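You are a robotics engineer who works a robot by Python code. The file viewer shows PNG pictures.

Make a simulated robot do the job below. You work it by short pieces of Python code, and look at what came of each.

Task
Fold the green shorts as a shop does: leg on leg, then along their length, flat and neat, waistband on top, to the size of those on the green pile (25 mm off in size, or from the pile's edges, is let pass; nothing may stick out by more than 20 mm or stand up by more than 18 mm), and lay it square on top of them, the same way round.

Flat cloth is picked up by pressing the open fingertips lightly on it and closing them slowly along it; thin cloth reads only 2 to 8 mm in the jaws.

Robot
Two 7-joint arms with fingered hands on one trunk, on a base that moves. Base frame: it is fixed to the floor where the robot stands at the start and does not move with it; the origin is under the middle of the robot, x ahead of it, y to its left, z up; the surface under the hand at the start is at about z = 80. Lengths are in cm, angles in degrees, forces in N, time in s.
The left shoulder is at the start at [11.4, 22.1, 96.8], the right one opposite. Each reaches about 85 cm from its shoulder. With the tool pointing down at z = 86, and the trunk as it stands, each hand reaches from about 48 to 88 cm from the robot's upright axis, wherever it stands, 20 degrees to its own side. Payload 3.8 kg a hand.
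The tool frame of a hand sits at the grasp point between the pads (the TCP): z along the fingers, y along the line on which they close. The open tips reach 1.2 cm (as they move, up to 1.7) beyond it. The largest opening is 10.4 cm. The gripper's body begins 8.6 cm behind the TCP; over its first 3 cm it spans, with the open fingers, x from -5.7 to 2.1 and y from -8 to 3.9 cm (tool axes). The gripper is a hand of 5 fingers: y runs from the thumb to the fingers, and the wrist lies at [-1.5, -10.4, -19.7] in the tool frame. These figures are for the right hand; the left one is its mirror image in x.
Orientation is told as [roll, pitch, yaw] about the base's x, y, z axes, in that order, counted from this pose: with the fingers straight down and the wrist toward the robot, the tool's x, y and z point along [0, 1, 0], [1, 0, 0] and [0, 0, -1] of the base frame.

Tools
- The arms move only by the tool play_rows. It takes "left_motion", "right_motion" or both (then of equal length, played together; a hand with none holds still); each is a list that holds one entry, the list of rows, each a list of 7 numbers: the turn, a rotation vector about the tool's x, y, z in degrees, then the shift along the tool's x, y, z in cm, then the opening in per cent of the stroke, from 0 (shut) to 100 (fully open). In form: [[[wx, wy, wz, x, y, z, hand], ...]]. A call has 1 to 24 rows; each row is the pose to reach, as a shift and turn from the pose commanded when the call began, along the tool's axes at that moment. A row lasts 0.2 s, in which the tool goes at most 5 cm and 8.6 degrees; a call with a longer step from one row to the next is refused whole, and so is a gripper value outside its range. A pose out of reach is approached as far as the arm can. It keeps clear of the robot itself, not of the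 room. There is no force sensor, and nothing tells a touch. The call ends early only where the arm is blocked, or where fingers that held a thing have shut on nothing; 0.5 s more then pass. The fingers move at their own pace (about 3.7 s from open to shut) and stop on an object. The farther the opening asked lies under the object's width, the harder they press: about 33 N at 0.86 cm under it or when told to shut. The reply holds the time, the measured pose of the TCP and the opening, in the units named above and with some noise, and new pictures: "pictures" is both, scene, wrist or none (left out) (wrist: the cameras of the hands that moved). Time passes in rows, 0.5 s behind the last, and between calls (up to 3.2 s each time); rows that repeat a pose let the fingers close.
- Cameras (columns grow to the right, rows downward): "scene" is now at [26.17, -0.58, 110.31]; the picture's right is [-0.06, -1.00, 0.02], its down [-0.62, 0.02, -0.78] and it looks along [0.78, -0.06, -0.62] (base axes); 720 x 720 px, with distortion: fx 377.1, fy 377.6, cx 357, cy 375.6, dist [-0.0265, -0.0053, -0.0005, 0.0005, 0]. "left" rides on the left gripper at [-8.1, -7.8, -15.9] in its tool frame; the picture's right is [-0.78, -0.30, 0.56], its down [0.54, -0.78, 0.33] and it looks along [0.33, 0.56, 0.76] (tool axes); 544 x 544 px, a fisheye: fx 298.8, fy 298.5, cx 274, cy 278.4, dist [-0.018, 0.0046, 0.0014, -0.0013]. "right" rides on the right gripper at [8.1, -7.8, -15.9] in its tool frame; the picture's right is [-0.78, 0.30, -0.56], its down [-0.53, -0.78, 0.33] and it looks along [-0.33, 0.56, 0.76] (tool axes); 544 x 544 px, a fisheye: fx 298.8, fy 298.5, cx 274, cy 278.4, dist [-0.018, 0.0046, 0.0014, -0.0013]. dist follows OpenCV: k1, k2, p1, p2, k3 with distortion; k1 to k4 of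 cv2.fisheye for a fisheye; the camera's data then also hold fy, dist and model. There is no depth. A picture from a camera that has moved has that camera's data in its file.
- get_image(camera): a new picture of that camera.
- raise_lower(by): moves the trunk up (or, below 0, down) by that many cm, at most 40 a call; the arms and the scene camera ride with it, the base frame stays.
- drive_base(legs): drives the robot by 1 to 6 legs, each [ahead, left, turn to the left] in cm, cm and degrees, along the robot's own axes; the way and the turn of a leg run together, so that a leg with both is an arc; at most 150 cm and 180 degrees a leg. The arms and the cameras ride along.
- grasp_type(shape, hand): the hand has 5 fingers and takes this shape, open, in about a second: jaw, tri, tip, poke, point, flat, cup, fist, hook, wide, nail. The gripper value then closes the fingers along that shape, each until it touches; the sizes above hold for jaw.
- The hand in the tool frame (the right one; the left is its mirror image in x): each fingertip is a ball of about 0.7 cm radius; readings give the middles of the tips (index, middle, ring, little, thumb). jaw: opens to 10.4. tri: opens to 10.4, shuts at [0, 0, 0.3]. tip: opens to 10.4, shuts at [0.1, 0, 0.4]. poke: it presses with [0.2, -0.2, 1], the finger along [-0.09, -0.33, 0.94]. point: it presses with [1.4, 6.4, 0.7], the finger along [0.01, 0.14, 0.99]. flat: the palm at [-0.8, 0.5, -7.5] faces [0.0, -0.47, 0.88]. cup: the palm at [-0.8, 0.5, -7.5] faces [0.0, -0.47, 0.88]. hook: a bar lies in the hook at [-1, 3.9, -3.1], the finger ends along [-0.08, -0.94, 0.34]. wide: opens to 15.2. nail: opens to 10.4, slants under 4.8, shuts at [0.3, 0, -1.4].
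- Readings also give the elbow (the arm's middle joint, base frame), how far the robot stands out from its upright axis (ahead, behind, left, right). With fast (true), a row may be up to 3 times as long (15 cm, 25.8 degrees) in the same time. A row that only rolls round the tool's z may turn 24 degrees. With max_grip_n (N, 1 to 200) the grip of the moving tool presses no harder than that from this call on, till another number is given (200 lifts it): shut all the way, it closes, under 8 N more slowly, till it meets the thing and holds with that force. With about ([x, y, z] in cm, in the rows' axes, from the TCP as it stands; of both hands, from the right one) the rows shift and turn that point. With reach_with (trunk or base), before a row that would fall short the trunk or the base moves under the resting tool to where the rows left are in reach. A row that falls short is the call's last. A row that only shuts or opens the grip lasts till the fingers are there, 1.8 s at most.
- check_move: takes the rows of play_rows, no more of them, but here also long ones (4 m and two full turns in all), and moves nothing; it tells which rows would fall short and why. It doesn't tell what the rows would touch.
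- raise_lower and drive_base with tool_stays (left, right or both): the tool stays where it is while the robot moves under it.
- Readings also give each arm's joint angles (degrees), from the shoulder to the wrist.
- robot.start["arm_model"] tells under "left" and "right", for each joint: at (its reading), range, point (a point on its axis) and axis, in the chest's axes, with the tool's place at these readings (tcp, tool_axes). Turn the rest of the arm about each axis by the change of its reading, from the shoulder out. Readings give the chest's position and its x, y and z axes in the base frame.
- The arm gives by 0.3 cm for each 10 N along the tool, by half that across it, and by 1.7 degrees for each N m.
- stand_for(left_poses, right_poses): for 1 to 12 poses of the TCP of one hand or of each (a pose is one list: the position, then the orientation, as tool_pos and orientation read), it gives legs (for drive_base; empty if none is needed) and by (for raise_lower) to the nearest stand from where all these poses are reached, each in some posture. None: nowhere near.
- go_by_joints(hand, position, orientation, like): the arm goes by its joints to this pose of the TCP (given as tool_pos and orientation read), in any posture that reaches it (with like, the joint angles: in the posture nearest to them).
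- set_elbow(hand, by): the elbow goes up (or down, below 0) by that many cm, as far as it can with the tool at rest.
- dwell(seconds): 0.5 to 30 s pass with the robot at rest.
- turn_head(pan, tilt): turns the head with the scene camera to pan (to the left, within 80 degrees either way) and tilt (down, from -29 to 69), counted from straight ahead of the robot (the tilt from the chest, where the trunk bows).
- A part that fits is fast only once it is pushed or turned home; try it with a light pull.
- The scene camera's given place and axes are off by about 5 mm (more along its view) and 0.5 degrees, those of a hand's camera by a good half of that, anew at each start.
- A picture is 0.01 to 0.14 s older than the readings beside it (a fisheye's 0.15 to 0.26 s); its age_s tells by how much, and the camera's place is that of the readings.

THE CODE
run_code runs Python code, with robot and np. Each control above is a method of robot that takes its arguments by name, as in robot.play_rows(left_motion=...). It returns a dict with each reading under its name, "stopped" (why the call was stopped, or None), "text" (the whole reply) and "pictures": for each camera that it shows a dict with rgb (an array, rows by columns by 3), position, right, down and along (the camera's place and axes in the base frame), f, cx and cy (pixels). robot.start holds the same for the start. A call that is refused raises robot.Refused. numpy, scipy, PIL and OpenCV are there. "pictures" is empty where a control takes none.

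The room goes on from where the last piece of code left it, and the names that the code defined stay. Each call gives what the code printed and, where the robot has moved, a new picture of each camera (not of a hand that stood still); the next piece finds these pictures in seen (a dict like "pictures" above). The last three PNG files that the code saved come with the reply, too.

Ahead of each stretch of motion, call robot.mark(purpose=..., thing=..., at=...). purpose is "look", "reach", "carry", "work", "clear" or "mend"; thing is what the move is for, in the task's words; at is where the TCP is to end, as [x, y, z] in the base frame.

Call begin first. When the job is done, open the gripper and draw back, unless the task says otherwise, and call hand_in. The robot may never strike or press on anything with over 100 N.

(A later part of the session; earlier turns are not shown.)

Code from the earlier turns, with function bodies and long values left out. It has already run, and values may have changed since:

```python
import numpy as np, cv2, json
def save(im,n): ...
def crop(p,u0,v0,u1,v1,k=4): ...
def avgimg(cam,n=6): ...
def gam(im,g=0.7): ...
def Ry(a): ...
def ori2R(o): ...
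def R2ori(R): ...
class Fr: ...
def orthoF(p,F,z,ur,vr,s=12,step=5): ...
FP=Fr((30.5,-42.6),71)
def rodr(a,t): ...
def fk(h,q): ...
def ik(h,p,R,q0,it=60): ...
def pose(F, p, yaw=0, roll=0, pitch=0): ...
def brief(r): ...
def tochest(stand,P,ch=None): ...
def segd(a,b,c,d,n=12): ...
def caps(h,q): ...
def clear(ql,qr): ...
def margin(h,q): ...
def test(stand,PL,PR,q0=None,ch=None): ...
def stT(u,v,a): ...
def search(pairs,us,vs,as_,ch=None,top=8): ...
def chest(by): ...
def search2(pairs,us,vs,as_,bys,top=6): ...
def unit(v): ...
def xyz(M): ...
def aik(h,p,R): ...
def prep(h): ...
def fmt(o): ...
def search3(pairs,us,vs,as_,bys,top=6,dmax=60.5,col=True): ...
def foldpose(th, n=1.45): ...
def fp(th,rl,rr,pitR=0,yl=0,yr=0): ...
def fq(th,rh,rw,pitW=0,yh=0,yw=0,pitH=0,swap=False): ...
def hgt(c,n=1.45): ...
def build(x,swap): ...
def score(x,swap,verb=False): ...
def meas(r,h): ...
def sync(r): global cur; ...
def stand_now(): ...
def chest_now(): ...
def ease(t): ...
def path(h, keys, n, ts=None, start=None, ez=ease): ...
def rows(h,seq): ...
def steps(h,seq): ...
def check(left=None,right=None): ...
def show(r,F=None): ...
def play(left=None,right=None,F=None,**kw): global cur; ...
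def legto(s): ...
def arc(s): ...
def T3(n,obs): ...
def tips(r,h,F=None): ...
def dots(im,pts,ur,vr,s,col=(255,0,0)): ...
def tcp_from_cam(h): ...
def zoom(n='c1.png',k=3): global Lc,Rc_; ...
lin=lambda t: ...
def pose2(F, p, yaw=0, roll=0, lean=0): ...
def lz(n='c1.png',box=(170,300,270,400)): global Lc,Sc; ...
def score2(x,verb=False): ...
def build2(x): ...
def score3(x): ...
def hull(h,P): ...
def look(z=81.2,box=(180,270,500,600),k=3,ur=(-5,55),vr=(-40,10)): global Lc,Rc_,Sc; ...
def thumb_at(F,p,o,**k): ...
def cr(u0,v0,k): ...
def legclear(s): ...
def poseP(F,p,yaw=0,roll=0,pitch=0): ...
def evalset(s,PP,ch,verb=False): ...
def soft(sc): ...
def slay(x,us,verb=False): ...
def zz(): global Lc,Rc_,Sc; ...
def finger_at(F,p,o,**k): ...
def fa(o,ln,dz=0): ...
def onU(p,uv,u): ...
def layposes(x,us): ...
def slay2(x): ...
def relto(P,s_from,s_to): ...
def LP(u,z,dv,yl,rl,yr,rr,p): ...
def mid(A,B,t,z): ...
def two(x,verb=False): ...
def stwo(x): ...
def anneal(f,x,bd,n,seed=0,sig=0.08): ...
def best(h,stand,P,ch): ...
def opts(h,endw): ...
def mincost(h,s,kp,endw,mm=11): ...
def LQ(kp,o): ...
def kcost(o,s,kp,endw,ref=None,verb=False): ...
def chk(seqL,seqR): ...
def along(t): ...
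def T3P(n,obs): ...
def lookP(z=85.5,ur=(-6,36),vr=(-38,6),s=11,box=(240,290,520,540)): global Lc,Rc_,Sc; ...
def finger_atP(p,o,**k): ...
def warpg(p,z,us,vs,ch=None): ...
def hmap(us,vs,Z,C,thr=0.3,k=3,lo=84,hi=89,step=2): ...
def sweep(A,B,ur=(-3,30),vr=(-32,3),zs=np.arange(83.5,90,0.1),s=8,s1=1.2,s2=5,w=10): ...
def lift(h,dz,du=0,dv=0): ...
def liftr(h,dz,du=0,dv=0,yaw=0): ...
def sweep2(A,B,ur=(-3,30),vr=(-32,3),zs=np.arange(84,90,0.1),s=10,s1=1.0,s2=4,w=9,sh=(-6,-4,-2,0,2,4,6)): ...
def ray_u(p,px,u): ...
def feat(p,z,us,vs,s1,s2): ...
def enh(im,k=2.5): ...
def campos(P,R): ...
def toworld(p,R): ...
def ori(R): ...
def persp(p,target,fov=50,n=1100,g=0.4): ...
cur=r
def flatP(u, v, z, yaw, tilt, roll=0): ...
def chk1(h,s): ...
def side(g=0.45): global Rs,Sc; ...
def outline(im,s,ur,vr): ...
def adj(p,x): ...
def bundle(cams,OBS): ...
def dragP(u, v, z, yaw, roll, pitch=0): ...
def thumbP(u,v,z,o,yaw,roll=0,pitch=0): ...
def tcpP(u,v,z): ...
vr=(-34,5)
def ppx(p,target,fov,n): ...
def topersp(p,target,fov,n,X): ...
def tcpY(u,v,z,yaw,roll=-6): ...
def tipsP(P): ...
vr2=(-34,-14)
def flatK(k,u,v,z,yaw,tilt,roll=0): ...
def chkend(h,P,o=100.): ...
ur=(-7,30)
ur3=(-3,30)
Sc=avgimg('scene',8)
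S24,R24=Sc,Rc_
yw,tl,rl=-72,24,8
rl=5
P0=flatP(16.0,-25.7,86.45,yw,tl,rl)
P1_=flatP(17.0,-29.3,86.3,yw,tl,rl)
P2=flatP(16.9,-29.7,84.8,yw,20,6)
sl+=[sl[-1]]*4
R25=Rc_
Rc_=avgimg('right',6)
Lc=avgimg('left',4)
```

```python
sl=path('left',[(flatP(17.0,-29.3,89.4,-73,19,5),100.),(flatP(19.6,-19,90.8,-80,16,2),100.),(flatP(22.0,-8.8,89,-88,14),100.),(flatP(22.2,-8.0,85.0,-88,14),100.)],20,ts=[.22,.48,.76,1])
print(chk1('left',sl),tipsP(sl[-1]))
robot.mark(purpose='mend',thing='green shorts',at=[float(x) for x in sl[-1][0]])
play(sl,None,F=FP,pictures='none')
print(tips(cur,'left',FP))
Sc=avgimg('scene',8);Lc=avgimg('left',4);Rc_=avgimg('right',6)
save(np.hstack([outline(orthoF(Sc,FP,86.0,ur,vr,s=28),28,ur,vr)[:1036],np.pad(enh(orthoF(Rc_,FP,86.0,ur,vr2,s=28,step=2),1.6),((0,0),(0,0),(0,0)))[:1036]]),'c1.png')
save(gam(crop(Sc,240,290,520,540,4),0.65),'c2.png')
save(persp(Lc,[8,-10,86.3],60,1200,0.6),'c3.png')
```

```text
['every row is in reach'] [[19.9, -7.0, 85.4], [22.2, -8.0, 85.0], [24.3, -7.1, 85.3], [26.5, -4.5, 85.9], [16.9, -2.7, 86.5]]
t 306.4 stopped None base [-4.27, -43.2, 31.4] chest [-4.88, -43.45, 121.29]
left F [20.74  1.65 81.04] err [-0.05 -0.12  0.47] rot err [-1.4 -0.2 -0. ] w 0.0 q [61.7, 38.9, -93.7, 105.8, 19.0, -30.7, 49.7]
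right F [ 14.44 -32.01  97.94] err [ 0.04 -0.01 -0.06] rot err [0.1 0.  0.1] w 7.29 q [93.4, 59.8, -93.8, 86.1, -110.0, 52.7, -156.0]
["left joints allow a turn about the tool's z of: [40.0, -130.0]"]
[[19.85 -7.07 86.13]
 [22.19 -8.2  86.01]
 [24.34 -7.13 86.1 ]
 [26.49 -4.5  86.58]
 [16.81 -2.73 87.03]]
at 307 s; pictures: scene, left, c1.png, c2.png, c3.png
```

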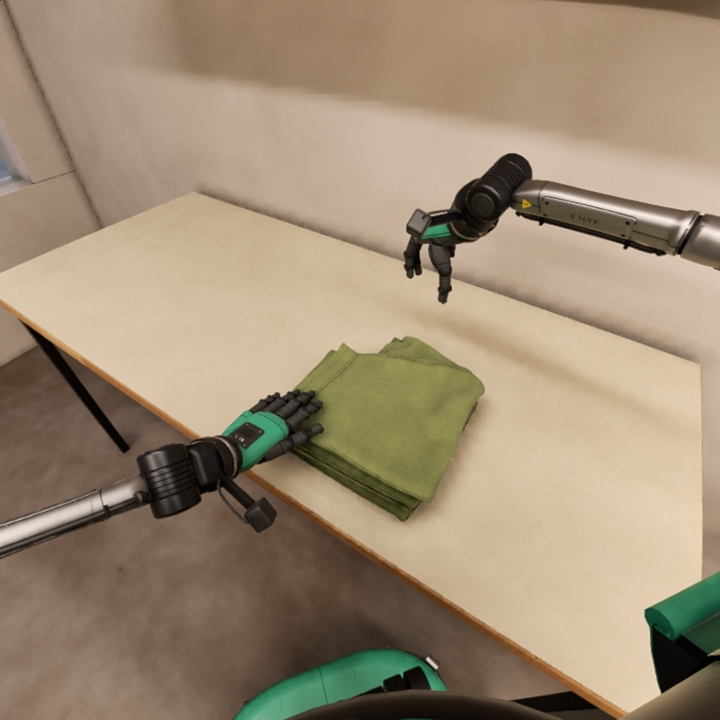

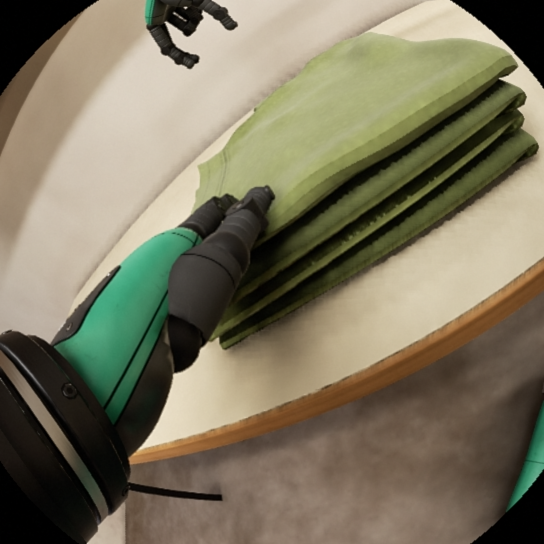

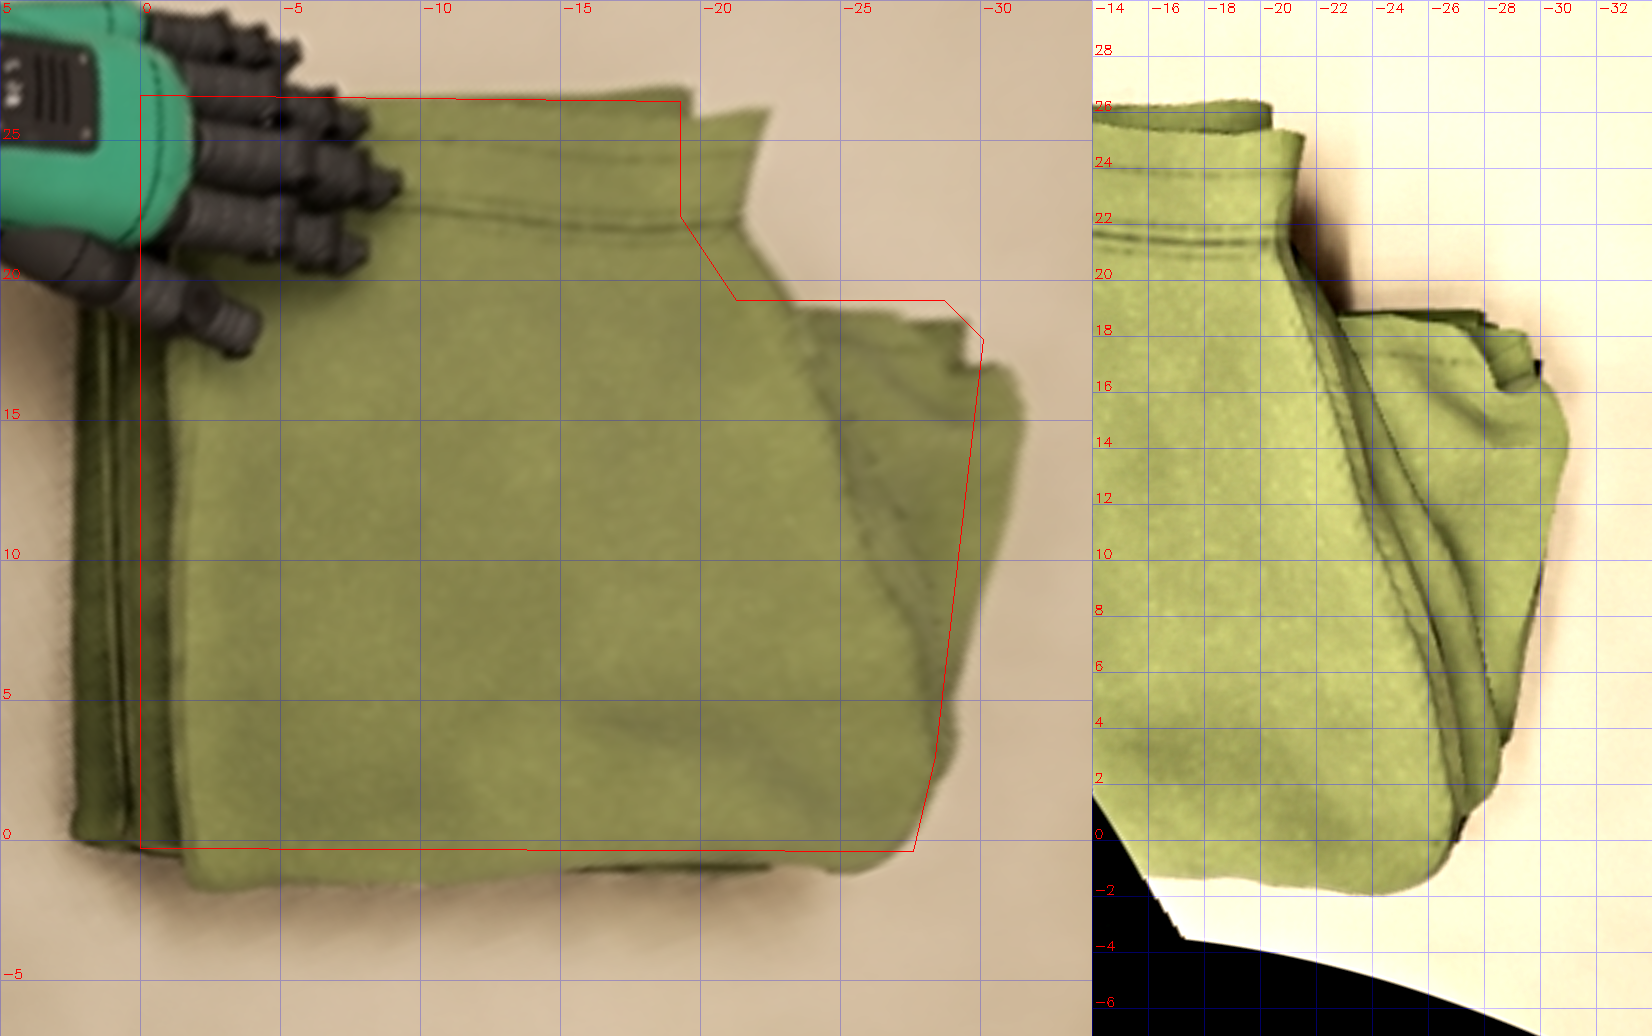

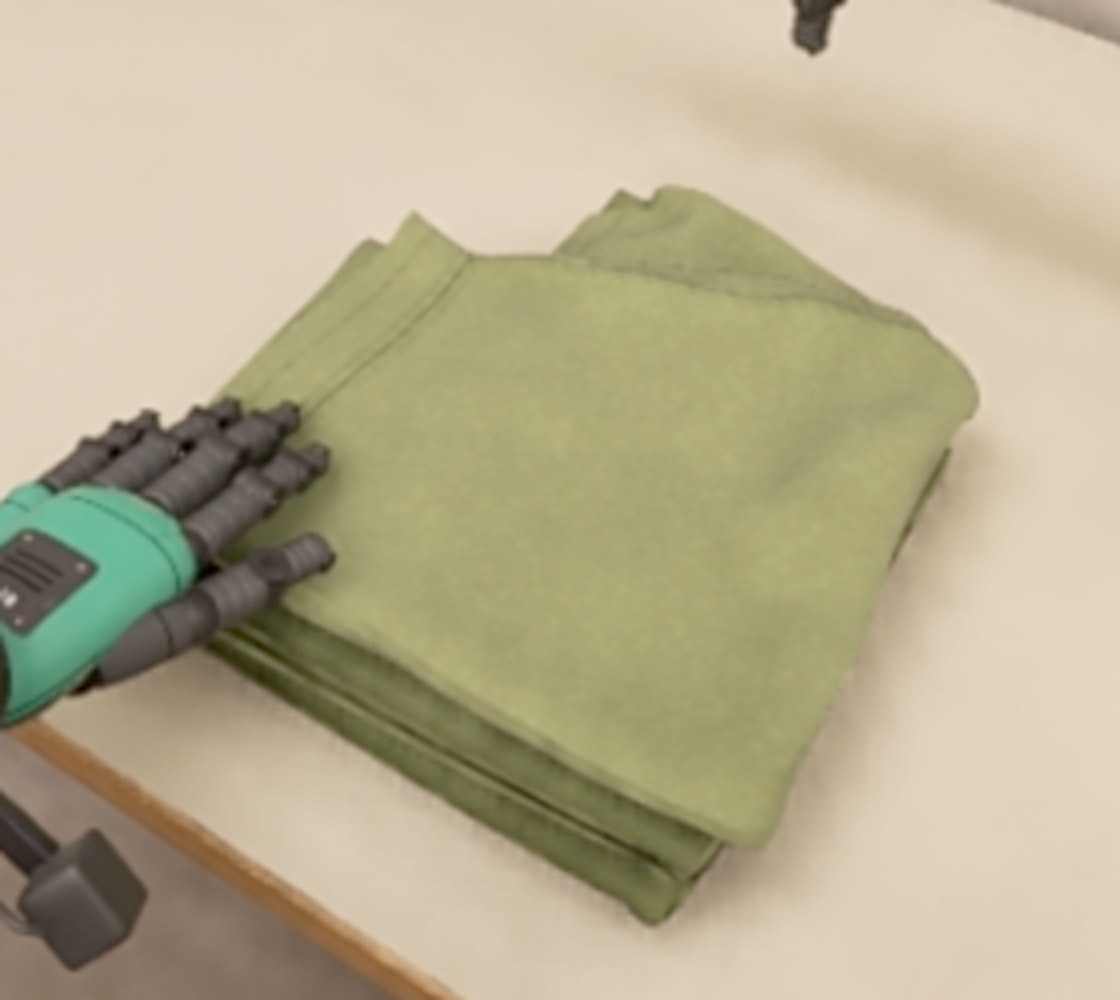

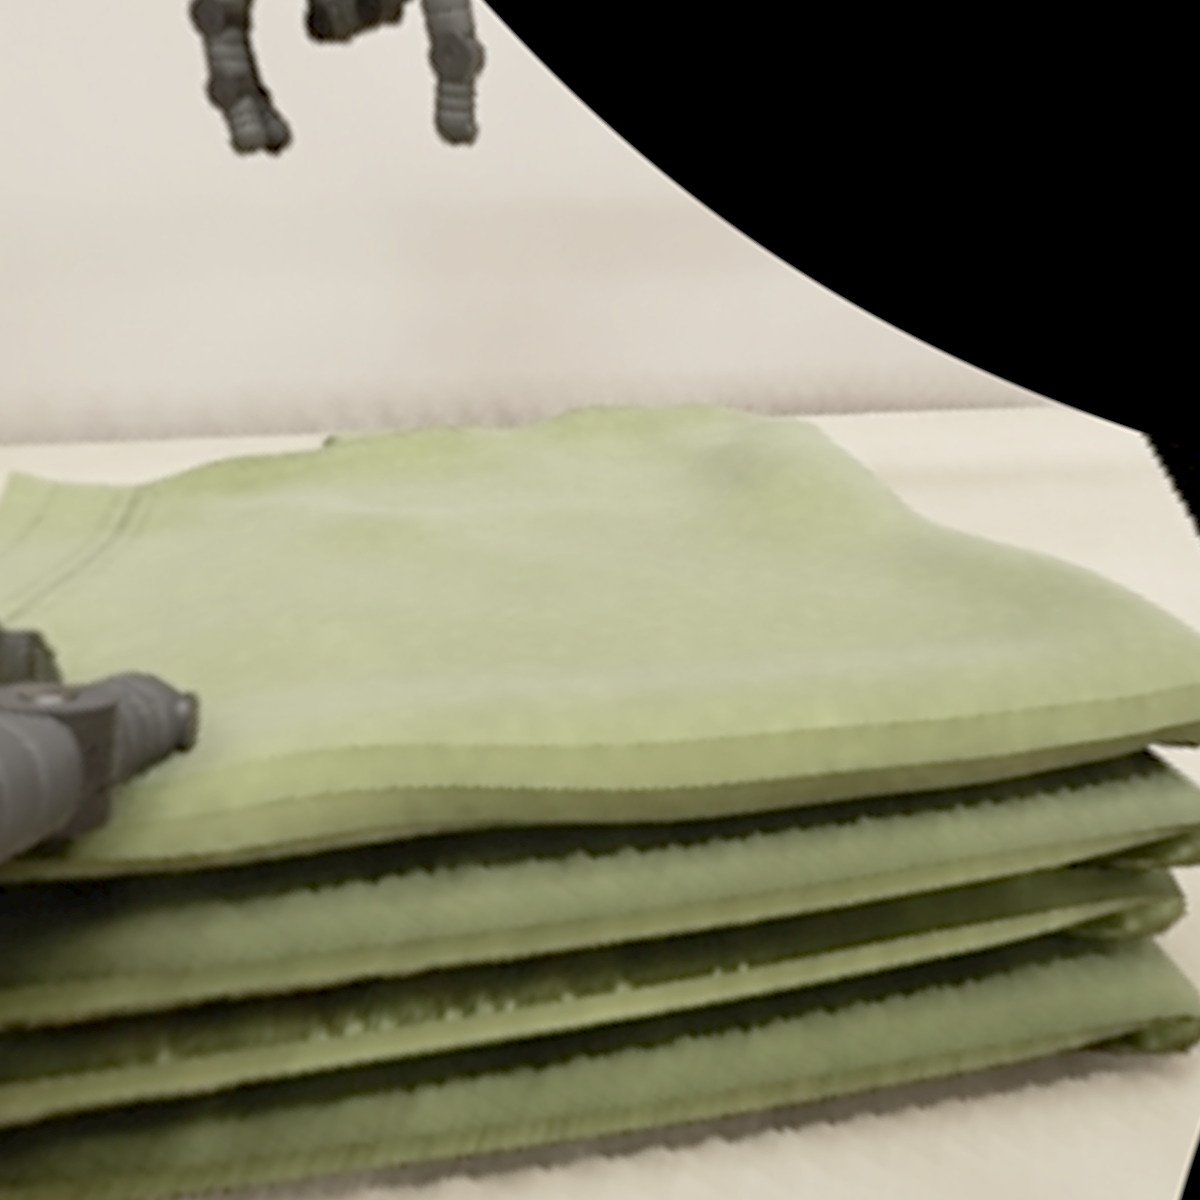

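```python
S26,R26,L26=Sc,Rc_,Lc
sl=path('left',[(flatP(22.3,-6.4,85.0,-88,14),100.)],7)
robot.mark(purpose='mend',thing='green shorts',at=[float(x) for x in sl[-1][0]])
play(sl,None,F=FP,pictures='none')
print(tips(cur,'left',FP))
Sc=avgimg('scene',8);Lc=avgimg('left',4);Rc_=avgimg('right',6)
def both(): save(np.hstack([outline(orthoF(Sc,FP,86.0,ur,vr,s=28),28,ur,vr)[:1036],enh(orthoF(Rc_,FP,86.0,ur,vr2,s=28,step=2),1.6)[:1036]]),'c1.png')
both()
save(gam(crop(Sc,240,290,520,540,4),0.65),'c2.png')
save(persp(Lc,[8,-10,86.3],60,1200,0.6),'c3.png')
```

```text
t 308.4 stopped None base [-4.27, -43.2, 31.4] chest [-4.83, -43.47, 121.28]
left F [20.8   3.04 81.24] err [-0.08 -0.34  0.67] rot err [-1.5 -0.3 -0.3] w 9.58 q [61.0, 41.8, -93.5, 108.6, 18.0, -30.4, 49.6]
right F [ 14.42 -32.09  97.91] err [ 0.02 -0.09 -0.09] rot err [0.2 0.1 0.1] w 7.29 q [93.4, 59.8, -93.8, 86.2, -110.0, 52.7, -156.0]
["left joints allow a turn about the tool's z of: [40.0, -130.0]"]
[[19.87 -5.56 86.09]
 [22.19 -6.75 86.03]
 [24.32 -5.54 86.18]
 [26.51 -3.13 86.8 ]
 [16.84 -1.32 87.23]]
at 309 s; pictures: scene, left, c1.png, c2.png, c3.png
```

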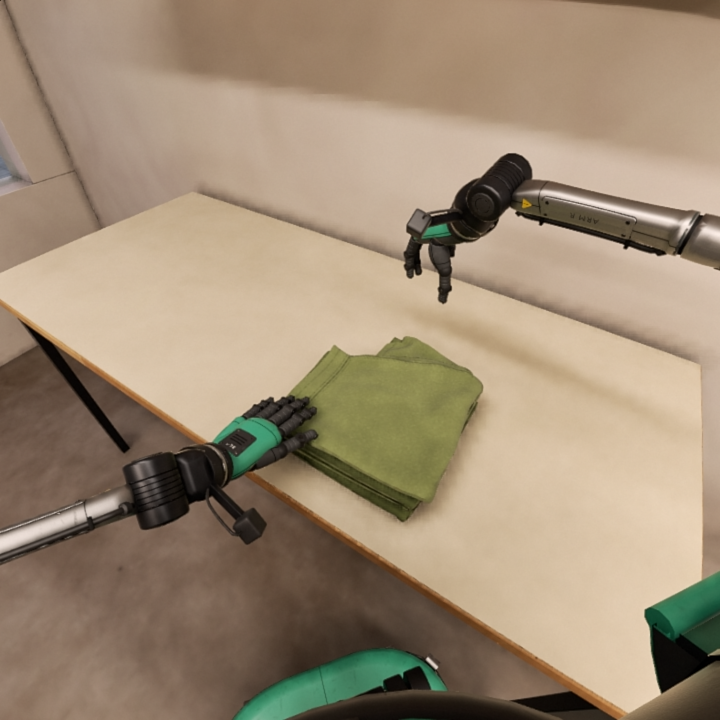

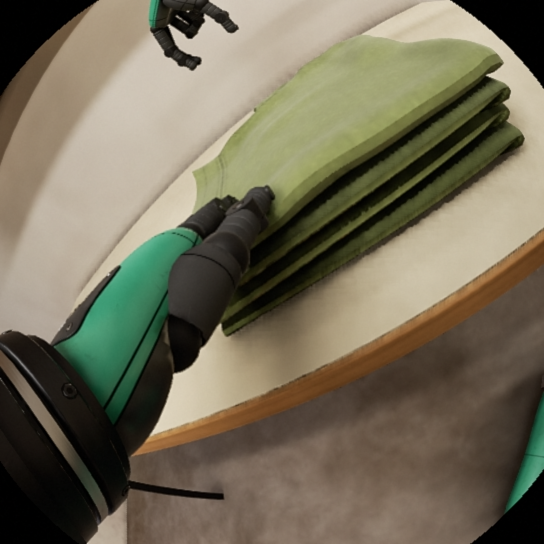

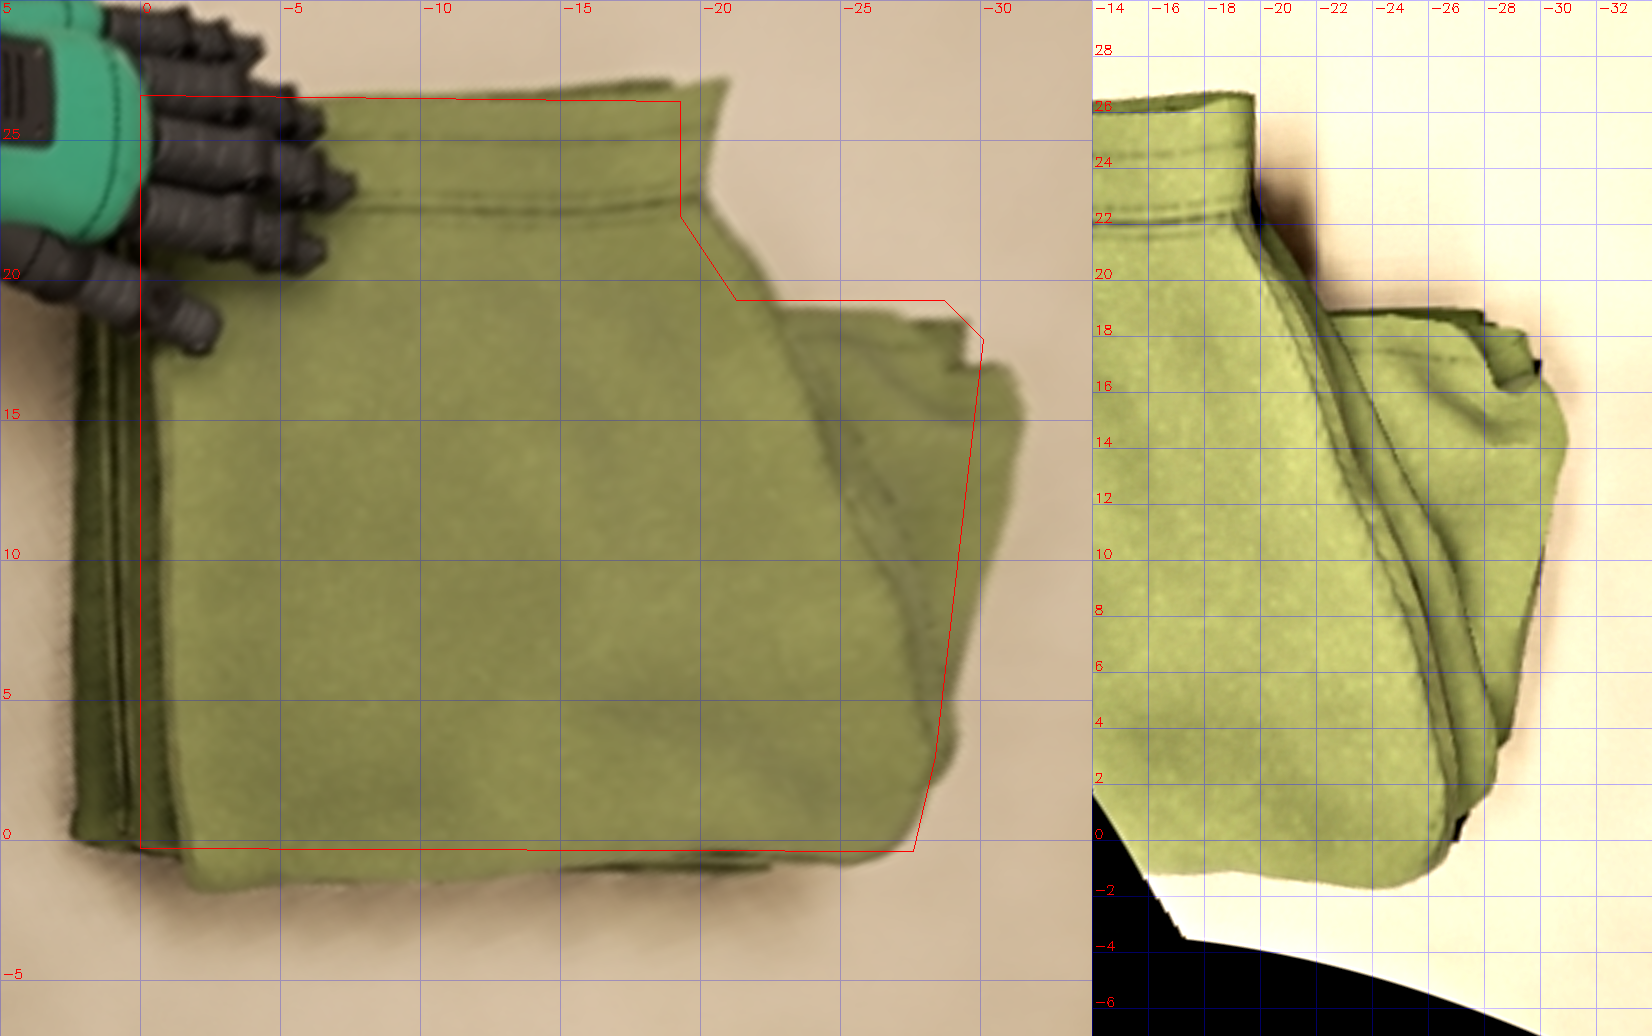

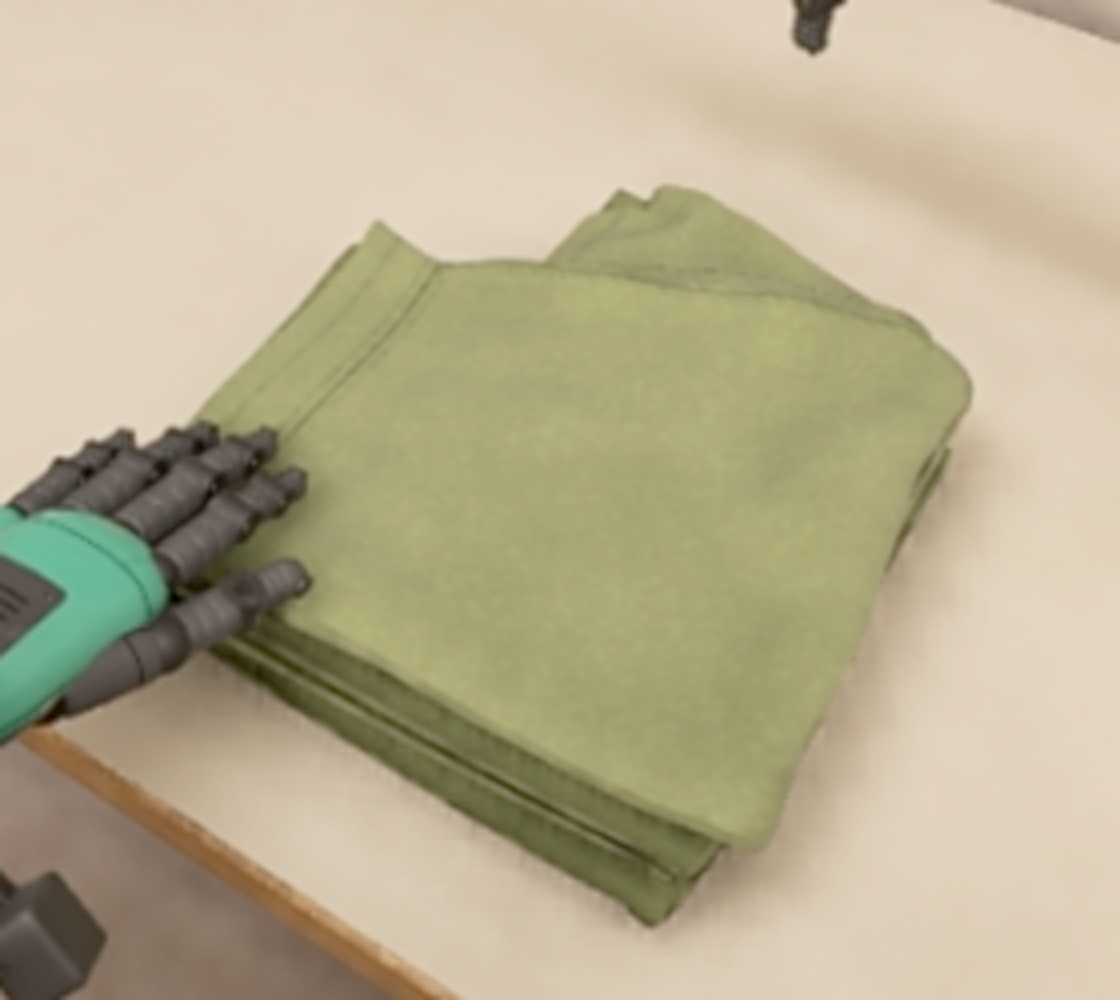

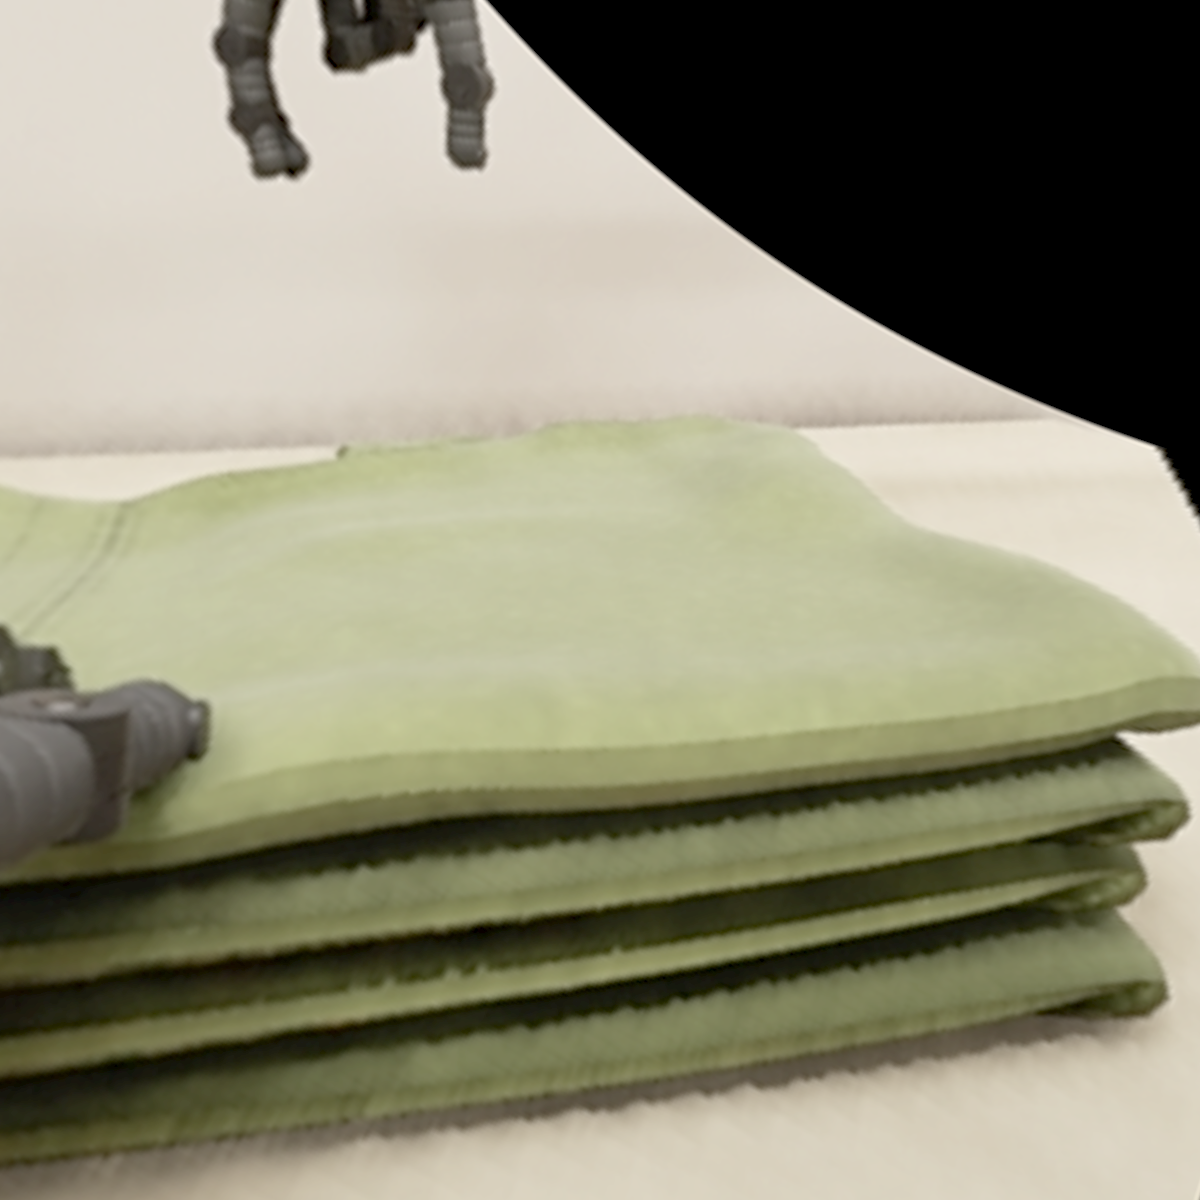

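```python
S27,R27,L27=Sc,Rc_,Lc
Lc=avgimg('left',8)
tp=tips(cur,'right',FP);print(tp,FP.l(np.array(Lc['position'])))
tg=[9,-27,91]
im=persp(Lc,tg,36,1300,0.7)
px=topersp(Lc,tg,36,1300,tp)
for x,y in px: cv2.circle(im,(int(x),int(y)),28,(255,0,0),1)
print(px.round())
for z in (86,87,88,89):
    px=topersp(Lc,tg,36,1300,np.array([[u,v,z] for u,v in [(-1,-23.5),(1,-25.5),(4,-25.5),(8,-24.5),(12,-22.5),(16,-21),(20,-19.3)]]))
    cv2.polylines(im,[px.astype(np.int32)],False,(0,0,255),1);cv2.putText(im,str(z),tuple(px[0].astype(int)+[5,5]),0,0.6,(0,0,255),1)
    for x,y in px: cv2.circle(im,(int(x),int(y)),3,(0,0,255),1)
save(im,'c1.png')
```

```text
[[ 18.52 -33.63  97.4 ]
 [ 17.64 -35.14  97.54]
 [ 12.79 -33.43 103.61]
 [ 12.21 -34.16 104.48]
 [ 10.62 -29.77  97.63]] [12.3410466 14.624622  94.45     ]
[[225. 359.]
 [270. 357.]
 [467.  93.]
 [491.  62.]
 [566. 339.]]
at 309 s; pictures: c1.png
```

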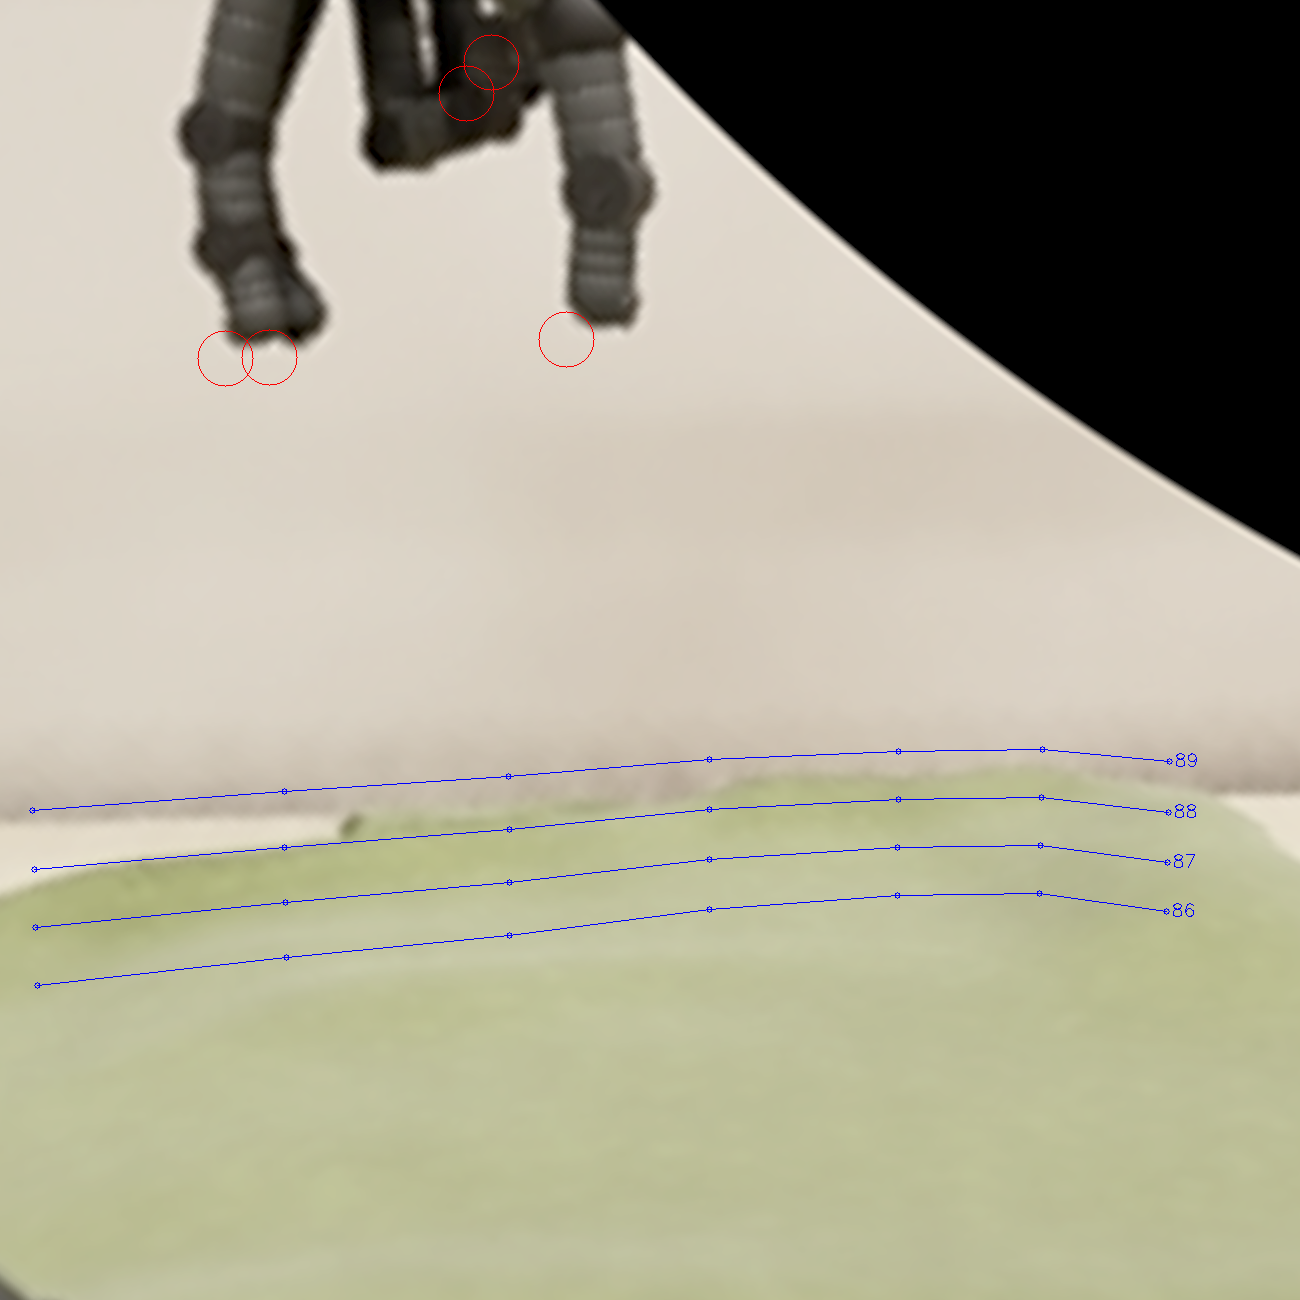

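```python
sl=path('left',[(flatP(22.1,-6.9,89.2,-88,13),100.),(flatP(13,-15.5,91.2,-86,11),100.),(flatP(4.2,-24.9,90,-84,9),100.),(flatP(3.8,-25.2,88.0,-84,9),100.),(flatP(3.8,-25.2,84.7,-84,9),100.)],22,ts=[.19,.42,.65,.78,1])
sl+=[sl[-1]]*2
print(chk1('left',sl),tipsP(sl[-1]))
robot.mark(purpose='work',thing='green shorts',at=[float(x) for x in sl[-1][0]])
play(sl,None,F=FP,pictures='none')
print(tips(cur,'left',FP))
Sc=avgimg('scene',8);Lc=avgimg('left',4);Rc_=avgimg('right',6)
both()
save(gam(crop(Sc,240,290,520,540,4),0.65),'c2.png')
save(persp(Lc,[1,-14,86.3],90,1200,0.6),'c3.png');print(FP.l(np.array(Lc['position'])))
```

```text
['every row is in reach'] [[1.4, -24.3, 85.0], [3.8, -25.2, 84.7], [5.9, -24.1, 85.0], [7.8, -21.3, 85.3], [-1.8, -20.2, 85.8]]
t 313.9 stopped None base [-4.26, -43.2, 31.4] chest [-4.94, -43.4, 121.26]
left F [  1.68 -16.26  80.59] err [-0.08 -0.29  1.16] rot err [-2.7 -0.5 -0. ] w 9.58 q [52.8, -7.4, -92.2, 71.9, -3.2, -42.9, 66.3]
right F [ 14.43 -31.96  97.97] err [ 0.03  0.04 -0.03] rot err [0.1 0.1 0.1] w 7.29 q [93.4, 59.8, -93.8, 86.2, -110.0, 52.7, -156.0]
["left joints allow a turn about the tool's z of: [50.0, -30.0]"]
[[  1.24 -24.42  86.63]
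 [  3.7  -25.43  86.48]
 [  5.78 -24.18  86.63]
 [  7.7  -21.22  86.8 ]
 [ -2.01 -20.23  87.01]]
[-7.73984239 -4.02937214 92.49      ]
at 314 s; pictures: scene, left, c1.png, c2.png, c3.png
```

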